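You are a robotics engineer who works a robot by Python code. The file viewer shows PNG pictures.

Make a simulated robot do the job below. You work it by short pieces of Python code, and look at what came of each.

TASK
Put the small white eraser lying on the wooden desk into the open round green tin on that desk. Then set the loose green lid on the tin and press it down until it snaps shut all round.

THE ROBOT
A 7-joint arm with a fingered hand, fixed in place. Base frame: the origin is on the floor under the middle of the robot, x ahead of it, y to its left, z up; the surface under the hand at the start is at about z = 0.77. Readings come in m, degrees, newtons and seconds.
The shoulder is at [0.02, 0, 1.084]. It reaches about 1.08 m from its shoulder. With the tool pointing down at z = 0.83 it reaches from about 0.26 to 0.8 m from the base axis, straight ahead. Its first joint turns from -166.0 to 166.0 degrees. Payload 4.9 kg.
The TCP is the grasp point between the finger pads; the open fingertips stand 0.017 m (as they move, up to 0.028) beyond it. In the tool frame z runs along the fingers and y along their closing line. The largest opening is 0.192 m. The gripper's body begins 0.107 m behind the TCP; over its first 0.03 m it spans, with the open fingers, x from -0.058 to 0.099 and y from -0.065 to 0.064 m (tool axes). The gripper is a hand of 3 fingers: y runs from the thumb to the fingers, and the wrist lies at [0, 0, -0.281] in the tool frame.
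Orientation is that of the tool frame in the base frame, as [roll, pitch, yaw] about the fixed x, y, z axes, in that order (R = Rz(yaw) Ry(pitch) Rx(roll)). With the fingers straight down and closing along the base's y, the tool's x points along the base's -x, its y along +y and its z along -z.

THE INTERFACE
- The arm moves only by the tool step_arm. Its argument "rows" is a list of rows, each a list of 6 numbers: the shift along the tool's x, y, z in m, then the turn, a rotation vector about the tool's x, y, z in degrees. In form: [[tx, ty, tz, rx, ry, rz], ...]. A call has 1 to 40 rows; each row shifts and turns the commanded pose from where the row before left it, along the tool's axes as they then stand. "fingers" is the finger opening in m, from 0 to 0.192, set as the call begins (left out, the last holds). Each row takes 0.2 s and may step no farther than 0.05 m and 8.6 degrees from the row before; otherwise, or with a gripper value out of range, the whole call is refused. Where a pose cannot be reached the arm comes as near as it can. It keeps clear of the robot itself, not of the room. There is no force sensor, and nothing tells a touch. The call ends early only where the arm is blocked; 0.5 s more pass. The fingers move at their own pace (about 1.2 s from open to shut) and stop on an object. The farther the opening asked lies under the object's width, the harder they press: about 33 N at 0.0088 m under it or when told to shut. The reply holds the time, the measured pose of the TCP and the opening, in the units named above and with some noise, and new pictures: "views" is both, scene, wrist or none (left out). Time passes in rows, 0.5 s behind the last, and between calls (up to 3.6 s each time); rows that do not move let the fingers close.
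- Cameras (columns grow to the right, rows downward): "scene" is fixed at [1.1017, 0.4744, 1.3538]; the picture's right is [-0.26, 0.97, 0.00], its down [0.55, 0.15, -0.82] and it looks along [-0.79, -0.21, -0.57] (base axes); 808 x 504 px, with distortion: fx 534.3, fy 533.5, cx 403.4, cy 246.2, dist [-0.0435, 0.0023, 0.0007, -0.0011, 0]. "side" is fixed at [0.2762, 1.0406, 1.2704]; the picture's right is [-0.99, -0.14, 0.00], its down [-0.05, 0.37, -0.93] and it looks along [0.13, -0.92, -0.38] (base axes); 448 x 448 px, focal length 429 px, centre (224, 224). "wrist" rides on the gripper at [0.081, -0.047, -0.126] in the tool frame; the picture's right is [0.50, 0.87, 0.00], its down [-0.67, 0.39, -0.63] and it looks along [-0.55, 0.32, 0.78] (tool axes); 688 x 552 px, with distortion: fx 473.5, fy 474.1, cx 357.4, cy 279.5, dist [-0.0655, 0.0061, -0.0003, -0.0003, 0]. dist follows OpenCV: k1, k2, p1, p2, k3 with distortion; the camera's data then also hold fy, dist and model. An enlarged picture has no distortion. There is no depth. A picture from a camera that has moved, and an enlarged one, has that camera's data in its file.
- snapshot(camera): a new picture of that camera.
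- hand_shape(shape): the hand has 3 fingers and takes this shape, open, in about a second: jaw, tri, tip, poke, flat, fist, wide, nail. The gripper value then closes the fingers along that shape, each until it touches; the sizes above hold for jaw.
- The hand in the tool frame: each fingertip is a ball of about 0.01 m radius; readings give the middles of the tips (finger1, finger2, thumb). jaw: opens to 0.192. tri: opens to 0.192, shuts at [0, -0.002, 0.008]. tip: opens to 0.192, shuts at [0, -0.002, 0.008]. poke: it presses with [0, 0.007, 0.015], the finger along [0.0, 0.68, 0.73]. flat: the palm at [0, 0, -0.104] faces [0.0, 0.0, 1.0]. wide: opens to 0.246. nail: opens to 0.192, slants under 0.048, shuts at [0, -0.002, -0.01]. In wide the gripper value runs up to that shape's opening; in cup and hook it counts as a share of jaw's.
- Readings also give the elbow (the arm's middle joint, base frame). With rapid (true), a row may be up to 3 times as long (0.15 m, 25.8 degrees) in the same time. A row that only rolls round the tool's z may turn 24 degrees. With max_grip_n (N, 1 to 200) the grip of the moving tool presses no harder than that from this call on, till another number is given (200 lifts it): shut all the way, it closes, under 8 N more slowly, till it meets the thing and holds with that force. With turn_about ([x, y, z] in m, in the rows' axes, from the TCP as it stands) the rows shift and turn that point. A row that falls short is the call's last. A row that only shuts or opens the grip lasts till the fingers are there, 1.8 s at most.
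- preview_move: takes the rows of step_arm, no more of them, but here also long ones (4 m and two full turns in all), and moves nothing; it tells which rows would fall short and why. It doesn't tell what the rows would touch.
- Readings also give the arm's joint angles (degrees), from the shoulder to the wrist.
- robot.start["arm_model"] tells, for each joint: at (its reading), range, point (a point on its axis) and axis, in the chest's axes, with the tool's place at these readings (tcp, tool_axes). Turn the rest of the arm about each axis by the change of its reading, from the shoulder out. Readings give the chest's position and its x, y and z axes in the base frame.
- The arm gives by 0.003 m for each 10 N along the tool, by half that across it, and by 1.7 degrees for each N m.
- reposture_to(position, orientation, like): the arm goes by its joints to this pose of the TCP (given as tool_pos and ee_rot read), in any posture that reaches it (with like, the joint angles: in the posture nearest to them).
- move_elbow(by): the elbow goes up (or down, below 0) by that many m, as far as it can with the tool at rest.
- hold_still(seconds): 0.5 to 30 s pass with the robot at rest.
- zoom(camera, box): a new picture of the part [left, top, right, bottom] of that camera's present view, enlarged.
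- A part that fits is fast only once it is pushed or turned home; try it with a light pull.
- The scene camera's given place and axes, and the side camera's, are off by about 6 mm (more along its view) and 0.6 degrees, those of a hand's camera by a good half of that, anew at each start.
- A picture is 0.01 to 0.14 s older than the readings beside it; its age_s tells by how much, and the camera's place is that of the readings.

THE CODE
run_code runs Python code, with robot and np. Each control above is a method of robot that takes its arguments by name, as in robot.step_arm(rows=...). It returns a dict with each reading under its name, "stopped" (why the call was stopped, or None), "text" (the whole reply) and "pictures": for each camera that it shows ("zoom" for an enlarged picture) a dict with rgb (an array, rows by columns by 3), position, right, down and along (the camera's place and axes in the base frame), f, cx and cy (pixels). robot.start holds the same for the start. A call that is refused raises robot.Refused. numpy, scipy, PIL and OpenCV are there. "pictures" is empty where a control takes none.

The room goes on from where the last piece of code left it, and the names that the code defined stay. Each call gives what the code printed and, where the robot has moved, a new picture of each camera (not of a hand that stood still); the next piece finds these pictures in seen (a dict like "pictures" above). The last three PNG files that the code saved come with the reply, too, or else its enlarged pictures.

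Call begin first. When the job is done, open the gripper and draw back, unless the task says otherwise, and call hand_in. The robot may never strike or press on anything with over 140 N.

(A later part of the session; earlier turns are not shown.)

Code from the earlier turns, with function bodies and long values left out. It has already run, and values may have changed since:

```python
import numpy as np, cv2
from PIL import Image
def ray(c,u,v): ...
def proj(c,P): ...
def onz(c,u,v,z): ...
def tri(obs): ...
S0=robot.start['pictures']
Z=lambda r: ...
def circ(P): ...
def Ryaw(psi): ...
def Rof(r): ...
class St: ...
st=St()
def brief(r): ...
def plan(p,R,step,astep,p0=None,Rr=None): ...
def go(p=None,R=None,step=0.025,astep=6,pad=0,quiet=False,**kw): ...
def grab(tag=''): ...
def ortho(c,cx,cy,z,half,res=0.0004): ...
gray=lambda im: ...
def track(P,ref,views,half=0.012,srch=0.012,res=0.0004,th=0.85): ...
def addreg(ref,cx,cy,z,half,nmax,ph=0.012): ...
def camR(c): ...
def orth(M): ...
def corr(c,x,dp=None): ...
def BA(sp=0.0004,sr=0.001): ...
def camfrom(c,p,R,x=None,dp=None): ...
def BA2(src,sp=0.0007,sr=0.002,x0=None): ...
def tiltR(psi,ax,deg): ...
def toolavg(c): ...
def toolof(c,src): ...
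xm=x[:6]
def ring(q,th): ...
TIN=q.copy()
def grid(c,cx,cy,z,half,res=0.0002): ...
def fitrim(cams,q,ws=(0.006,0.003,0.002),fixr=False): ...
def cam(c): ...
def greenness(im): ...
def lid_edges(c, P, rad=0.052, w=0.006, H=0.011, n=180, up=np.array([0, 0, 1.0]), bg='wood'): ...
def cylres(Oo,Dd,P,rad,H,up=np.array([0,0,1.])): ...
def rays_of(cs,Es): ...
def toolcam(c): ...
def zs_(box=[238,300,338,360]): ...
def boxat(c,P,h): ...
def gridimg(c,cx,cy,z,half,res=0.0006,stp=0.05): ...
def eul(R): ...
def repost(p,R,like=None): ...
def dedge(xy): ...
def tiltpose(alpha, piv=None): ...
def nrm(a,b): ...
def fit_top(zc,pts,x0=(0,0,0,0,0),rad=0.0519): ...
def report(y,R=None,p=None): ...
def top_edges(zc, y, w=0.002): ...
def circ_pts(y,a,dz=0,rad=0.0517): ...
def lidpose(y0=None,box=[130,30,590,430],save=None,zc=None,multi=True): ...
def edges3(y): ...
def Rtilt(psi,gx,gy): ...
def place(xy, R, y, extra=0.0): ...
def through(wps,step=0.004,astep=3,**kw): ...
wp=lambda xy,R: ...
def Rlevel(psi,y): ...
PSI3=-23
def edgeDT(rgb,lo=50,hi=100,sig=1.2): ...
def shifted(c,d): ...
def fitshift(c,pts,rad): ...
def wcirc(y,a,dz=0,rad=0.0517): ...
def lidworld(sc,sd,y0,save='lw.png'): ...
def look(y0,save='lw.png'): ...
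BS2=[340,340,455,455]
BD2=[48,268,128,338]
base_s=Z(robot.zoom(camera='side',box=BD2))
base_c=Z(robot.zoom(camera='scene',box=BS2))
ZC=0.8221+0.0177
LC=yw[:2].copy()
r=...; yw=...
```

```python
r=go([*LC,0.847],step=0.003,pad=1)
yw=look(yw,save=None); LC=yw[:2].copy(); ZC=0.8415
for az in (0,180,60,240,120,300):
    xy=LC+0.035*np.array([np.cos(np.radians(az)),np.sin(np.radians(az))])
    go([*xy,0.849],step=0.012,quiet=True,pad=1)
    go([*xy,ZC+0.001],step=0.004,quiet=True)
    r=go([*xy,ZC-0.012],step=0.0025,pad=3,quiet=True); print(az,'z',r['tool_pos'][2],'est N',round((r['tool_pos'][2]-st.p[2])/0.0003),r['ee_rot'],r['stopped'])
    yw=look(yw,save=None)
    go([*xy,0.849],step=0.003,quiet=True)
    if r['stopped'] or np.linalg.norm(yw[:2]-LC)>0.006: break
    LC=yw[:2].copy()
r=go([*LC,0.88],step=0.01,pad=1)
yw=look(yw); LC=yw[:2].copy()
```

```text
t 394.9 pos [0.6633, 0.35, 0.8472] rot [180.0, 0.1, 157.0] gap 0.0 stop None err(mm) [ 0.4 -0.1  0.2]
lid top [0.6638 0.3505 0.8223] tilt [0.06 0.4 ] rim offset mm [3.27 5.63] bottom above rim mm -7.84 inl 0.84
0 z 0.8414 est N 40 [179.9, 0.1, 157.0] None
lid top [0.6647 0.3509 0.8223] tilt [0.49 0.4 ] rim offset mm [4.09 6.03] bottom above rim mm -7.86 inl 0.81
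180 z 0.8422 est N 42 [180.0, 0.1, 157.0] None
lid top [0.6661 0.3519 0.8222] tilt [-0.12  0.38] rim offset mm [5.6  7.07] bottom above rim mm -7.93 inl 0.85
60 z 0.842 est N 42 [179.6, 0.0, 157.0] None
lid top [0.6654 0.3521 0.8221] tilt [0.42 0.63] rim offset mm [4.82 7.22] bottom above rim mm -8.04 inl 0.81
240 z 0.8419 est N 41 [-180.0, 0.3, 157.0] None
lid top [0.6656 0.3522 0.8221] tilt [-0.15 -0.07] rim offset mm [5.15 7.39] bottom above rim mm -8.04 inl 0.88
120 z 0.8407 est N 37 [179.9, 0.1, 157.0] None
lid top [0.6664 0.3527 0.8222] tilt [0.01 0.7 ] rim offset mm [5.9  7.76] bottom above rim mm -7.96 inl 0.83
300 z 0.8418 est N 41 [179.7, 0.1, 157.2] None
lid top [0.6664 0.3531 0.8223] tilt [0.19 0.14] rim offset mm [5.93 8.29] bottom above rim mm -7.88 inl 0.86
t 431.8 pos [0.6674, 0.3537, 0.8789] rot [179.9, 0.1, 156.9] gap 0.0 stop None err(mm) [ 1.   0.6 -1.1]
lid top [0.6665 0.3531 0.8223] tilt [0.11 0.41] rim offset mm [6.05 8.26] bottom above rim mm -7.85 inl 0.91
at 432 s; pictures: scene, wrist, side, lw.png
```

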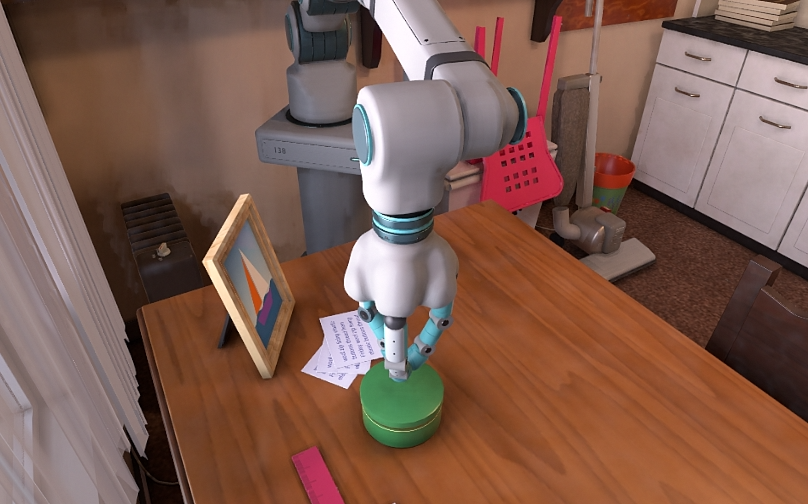

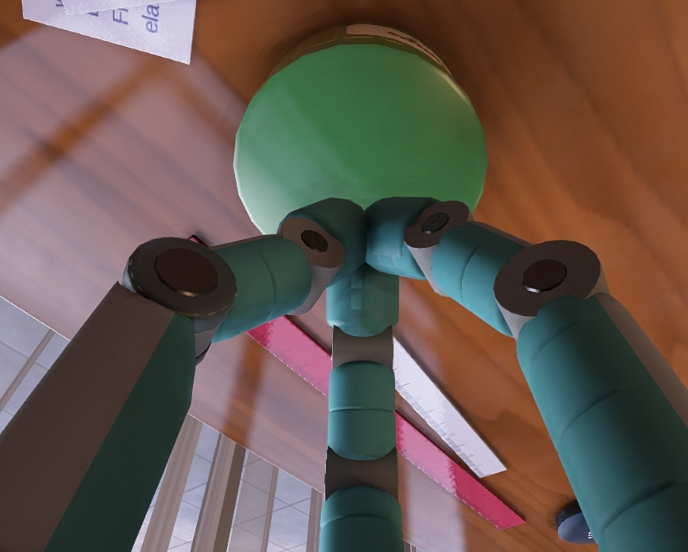

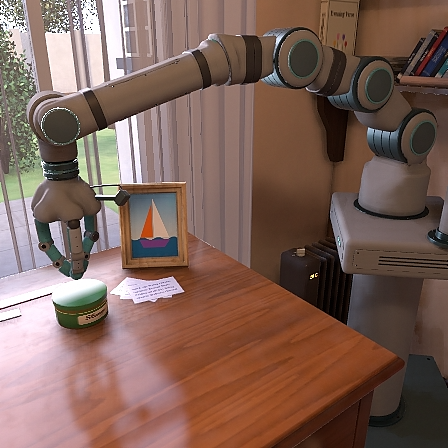

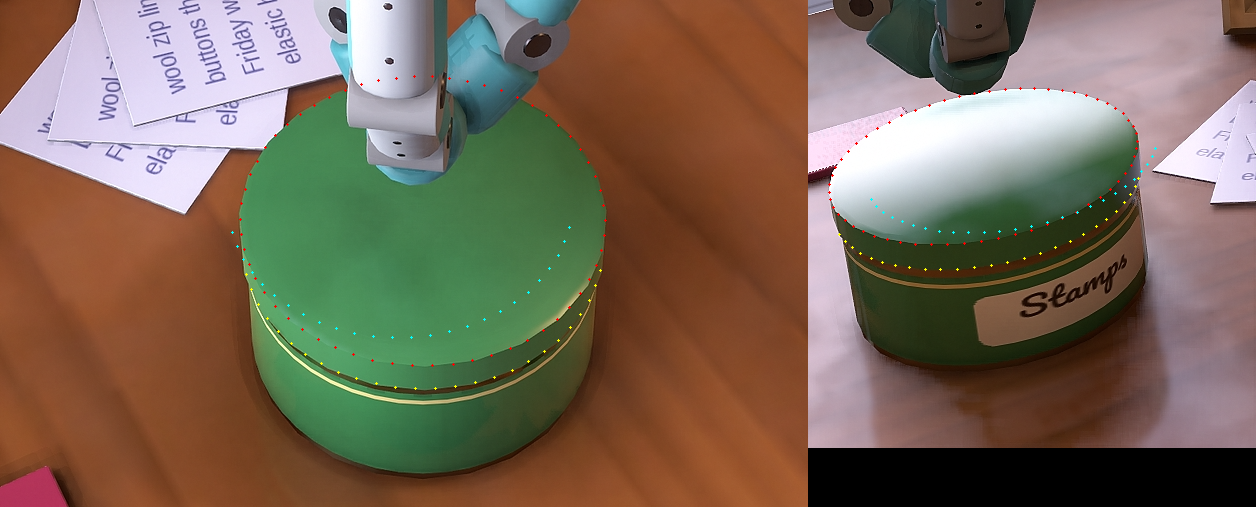

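```python
r=go([*LC,0.88],fingers=0.12,max_grip_n=200,pad=5)
r=go([*LC,0.8215],step=0.008,pad=2)
r=go(fingers=0.09,max_grip_n=10,pad=6); print(r['fingertips'])
yl=lidpose()
BD3=[45,265,125,340]
a1=zs_(BD3); a2=Z(robot.zoom(camera='scene',box=[345,350,460,455]))['rgb']; yw=look(yw,save=None)
r=go(st.p+[0,0,0.006],step=0.0012,pad=3); print(r['fingertips'])
b1=zs_(BD3); b2=Z(robot.zoom(camera='scene',box=[345,350,460,455]))['rgb']; yw=look(yw+[0,0,0.005,0,0],save=None)
yl=lidpose(yl)
Image.fromarray(np.hstack([a1,b1])).save('p1.png'); Image.fromarray(np.hstack([a2[:,150:700],b2[:,150:700]])).save('p2.png')
```

```text
t 434.0 pos [0.6663, 0.3536, 0.8794] rot [179.8, 0.1, 156.9] gap 0.1197 stop None err(mm) [-0.2  0.5 -0.6]
t 436.1 pos [0.6673, 0.3533, 0.8223] rot [179.8, 0.1, 156.9] gap 0.1197 stop None err(mm) [0.8 0.2 0.8]
t 438.1 pos [0.6672, 0.3533, 0.822] rot [179.8, 0.0, 156.9] gap 0.0998 stop None err(mm) [0.7 0.2 0.5]
[[0.0523, 0.0312, 0.0084], [-0.0491, 0.0294, 0.0071], [0.0002, -0.0588, 0.0075]]
fit median px 0.57 inliers 0.92
 centre [ 1.6  0.1 -1.6] tilt deg [-0.2 -0.5] top edge z at f1,f2,thumb [np.float64(-1.2), np.float64(-1.5), np.float64(-2.1)]
  world centre [0.6651 0.3539 0.8231] tilt 0.6 lowest z 0.8129
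lid top [0.6671 0.3534 0.8225] tilt [0.07 0.58] rim offset mm [6.63 8.53] bottom above rim mm -7.65 inl 0.83
t 439.8 pos [0.6671, 0.3518, 0.8257] rot [179.8, 0.1, 156.9] gap 0.0998 stop None err(mm) [ 0.6 -1.3 -1.8]
[[0.0535, 0.0296, 0.0083], [-0.0491, 0.0294, 0.0071], [-0.0005, -0.0603, 0.0082]]
lid top [0.6656 0.3528 0.8268] tilt [-0.19  0.36] rim offset mm [5.19 7.92] bottom above rim mm -3.41 inl 0.82
fit median px 0.55 inliers 0.97
 centre [ 1.9 -0.5 -1.5] tilt deg [-0.3 -0.2] top edge z at f1,f2,thumb [np.float64(-1.1), np.float64(-1.7), np.float64(-1.6)]
  world centre [0.6646 0.3534 0.829 ] tilt 0.4 lowest z 0.8189
at 440 s; pictures: scene, wrist, side, p1.png, p2.png
```

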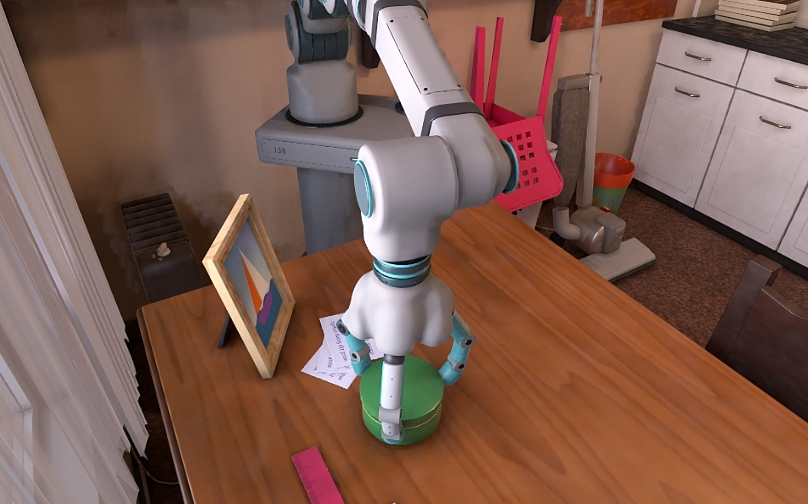

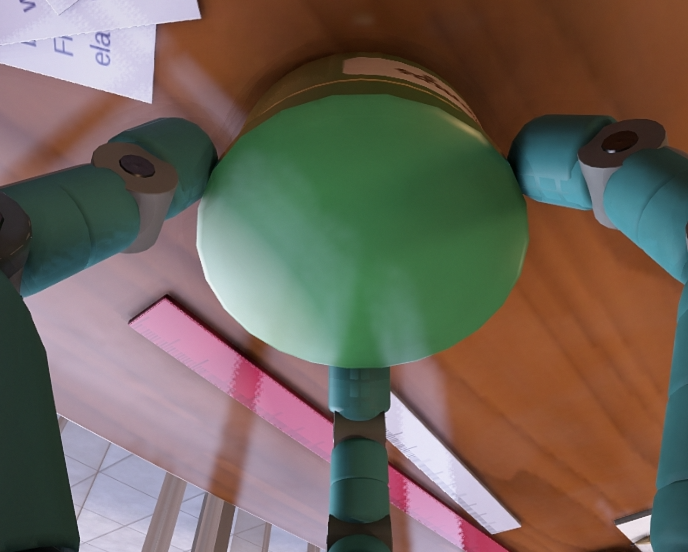

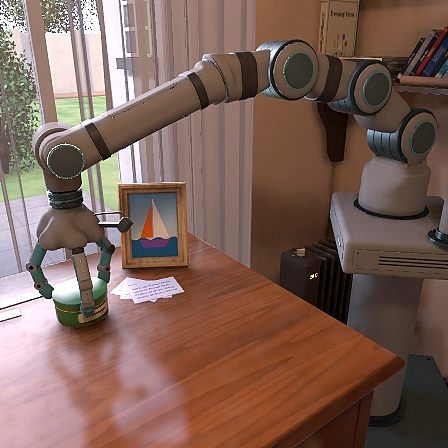

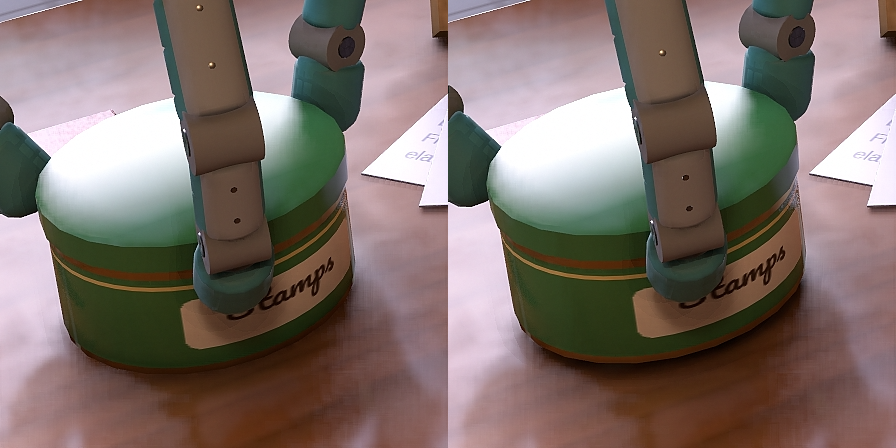

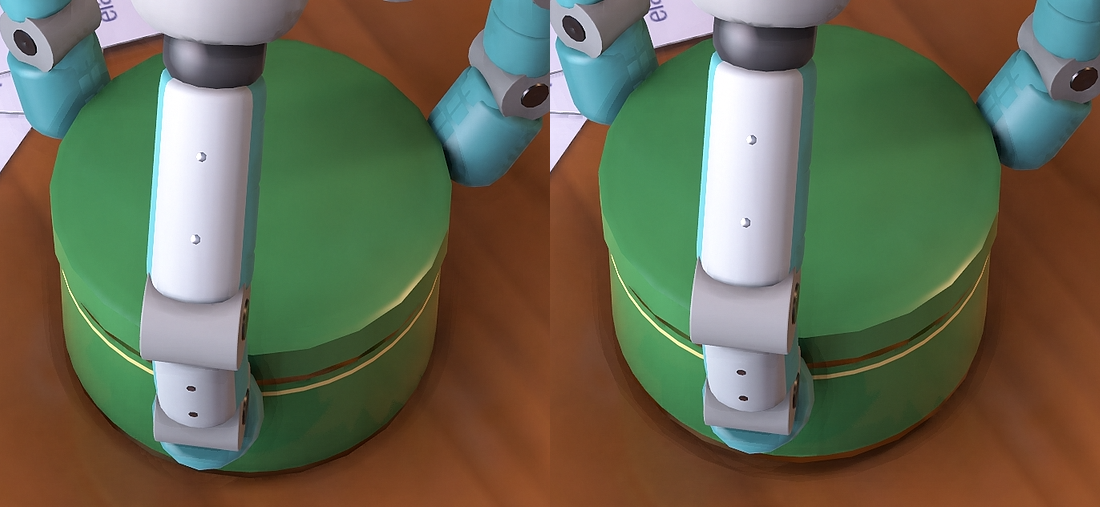

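```python
d=TIN[:2]-yw[:2]-[0.001,0]; print(d)
r=go(st.p+np.r_[d,0],step=0.003,pad=1)
r=go([st.p[0],st.p[1],0.8215],step=0.001,pad=3)
r=go(fingers=0.122,pad=4)
r=go([st.p[0],st.p[1],0.875],step=0.01)
r=go(fingers=0.0,max_grip_n=20,pad=6)
yw=look(np.r_[TIN[:2],0.8222,0,0],save=None); LC=yw[:2].copy()
go([*LC,0.844],step=0.006,quiet=True)
r=go([*LC,ZC-0.014],step=0.002,pad=4); print('est N',round((r['tool_pos'][2]-st.p[2])/0.0003))
go([*LC,0.85],step=0.003,quiet=True)
go([*LC,0.93],step=0.015,quiet=True)
r=go([0.56,0.37,0.93],fingers=0.192,max_grip_n=200,step=0.015,pad=3)
w1=Z(robot.zoom(camera='wrist',box=boxat(camfrom(seen['wrist'],st.p,st.R,xm),[*LC,0.80],110)))
r=go([0.36,0.38,1.06],0,step=0.025,pad=2)
yw=look(yw,save=None)
fs=Z(robot.zoom(camera='side',box=BD3)); fc=Z(robot.zoom(camera='scene',box=[340,340,460,460]))
Image.fromarray(np.hstack([fc['rgb'],np.pad(fs['rgb'],((0,59),(0,0),(0,0)))])).save('f.png'); Image.fromarray(w1['rgb']).save('fw.png')
s0=S0['scene']['rgb']; s1=robot.snapshot(camera='scene')['pictures']['scene']['rgb']
Image.fromarray(np.clip(np.abs(s0.astype(int)-s1.astype(int))*3,0,255).astype(np.uint8)).save('diff.png')
```

```text
[-0.0022 -0.0086]
t 440.8 pos [0.6632, 0.3435, 0.8267] rot [179.8, 0.0, 156.9] gap 0.0998 stop None err(mm) [-1.1 -1.  -0.8]
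t 442.7 pos [0.6643, 0.3434, 0.8212] rot [179.8, 0.0, 156.9] gap 0.0995 stop None err(mm) [-0.  -1.1 -0.3]
t 444.5 pos [0.6646, 0.3453, 0.8212] rot [179.8, 0.1, 156.9] gap 0.1224 stop None err(mm) [ 0.3  0.8 -0.3]
t 446.2 pos [0.6642, 0.3445, 0.8758] rot [179.8, 0.1, 156.9] gap 0.1224 stop None err(mm) [-0.1  0.   0.8]
t 451.5 pos [0.6641, 0.3445, 0.8756] rot [179.8, 0.1, 156.9] gap 0.0001 stop None err(mm) [-0.2  0.   0.6]
lid top [0.6636 0.344  0.8223] tilt [0.09 0.37] rim offset mm [ 3.12 -0.83] bottom above rim mm -7.86 inl 0.9
t 455.7 pos [0.6646, 0.3457, 0.8408] rot [179.7, 0.2, 157.0] gap 0.0001 stop None err(mm) [ 1.   1.7 13.3]
est N 44
t 461.5 pos [0.5603, 0.3703, 0.9294] rot [179.9, 0.1, 157.0] gap 0.1919 stop None err(mm) [ 0.3  0.3 -0.6]
t 464.1 pos [0.361, 0.3811, 1.0574] rot [179.9, 0.1, 180.0] gap 0.1919 stop None err(mm) [ 1.   1.1 -2.6]
lid top [0.6646 0.3443 0.8223] tilt [0.15 0.4 ] rim offset mm [ 4.06 -0.52] bottom above rim mm -7.85 inl 0.96
at 464 s; pictures: scene, wrist, side, f.png, fw.png, diff.png
```

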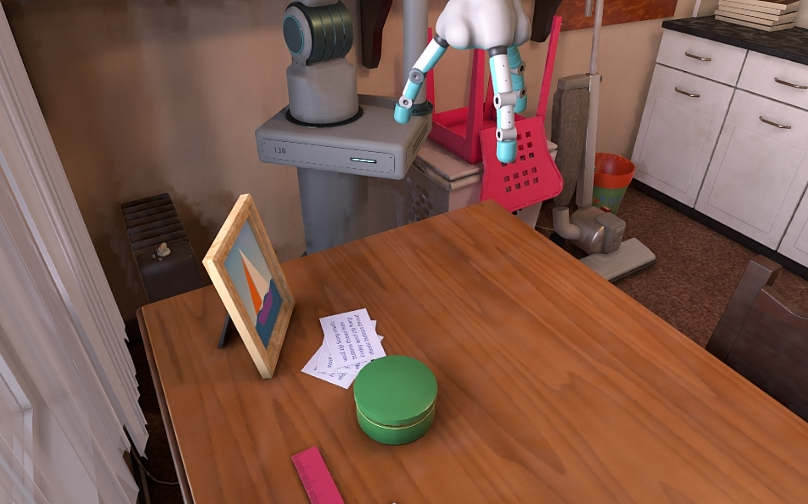

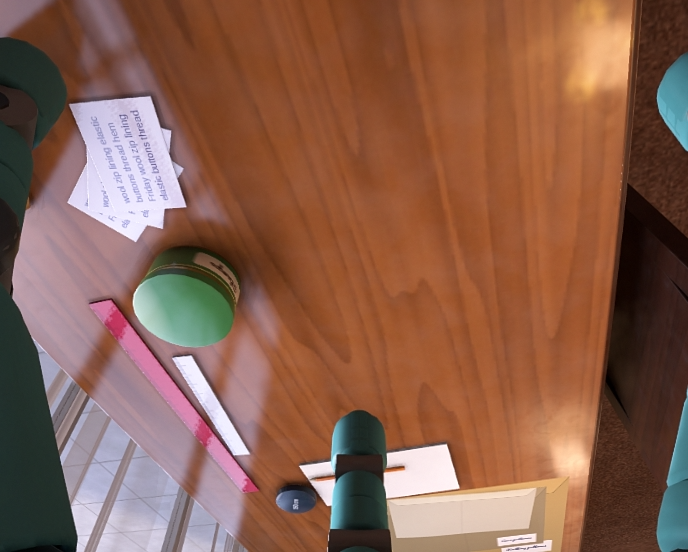

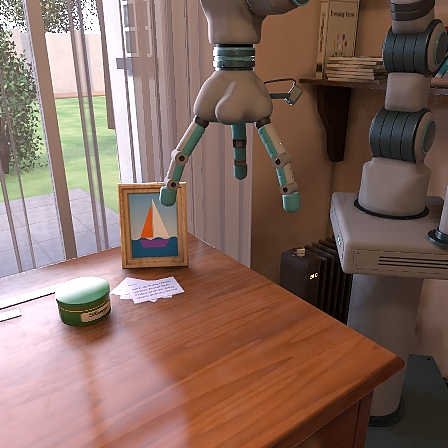

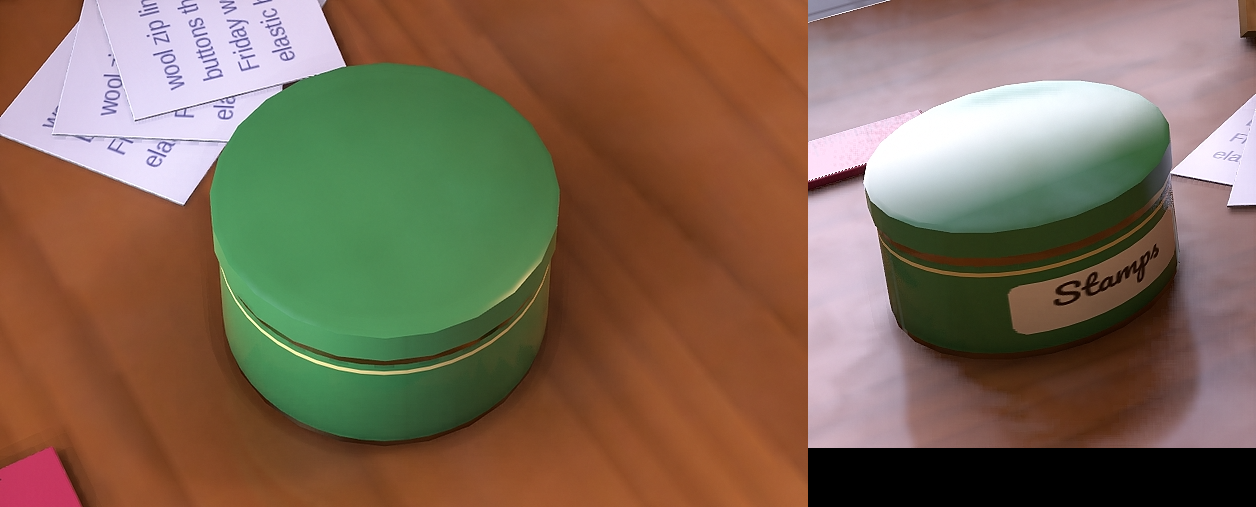

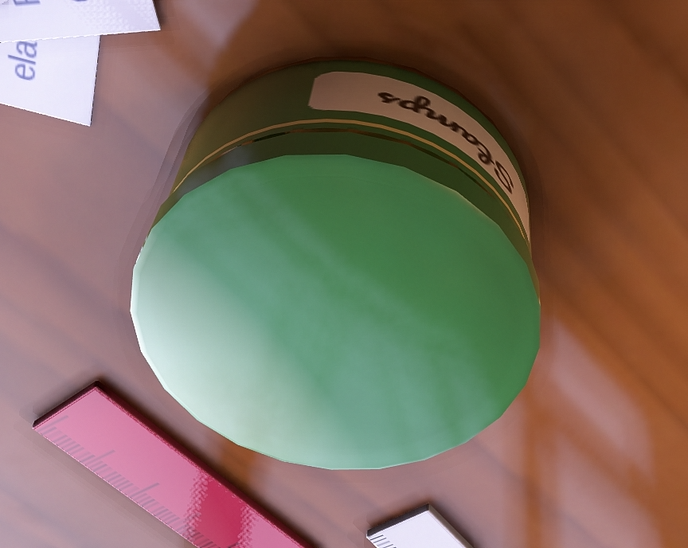

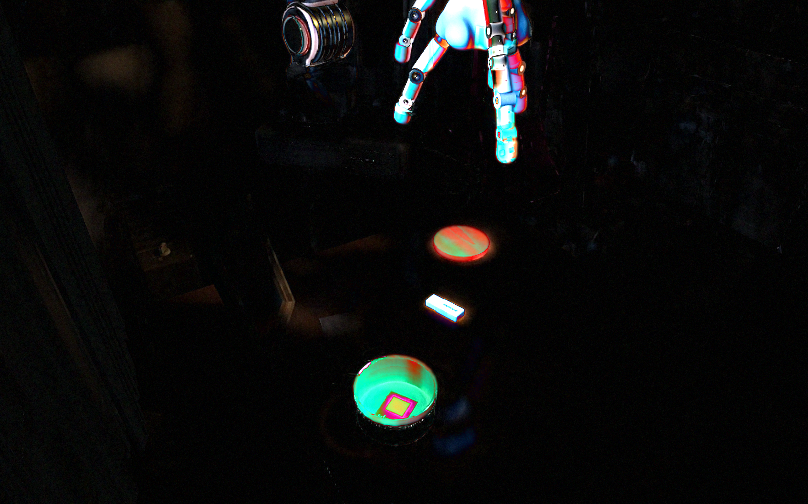

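Request:
hand_in()

```text
Handed in.
```

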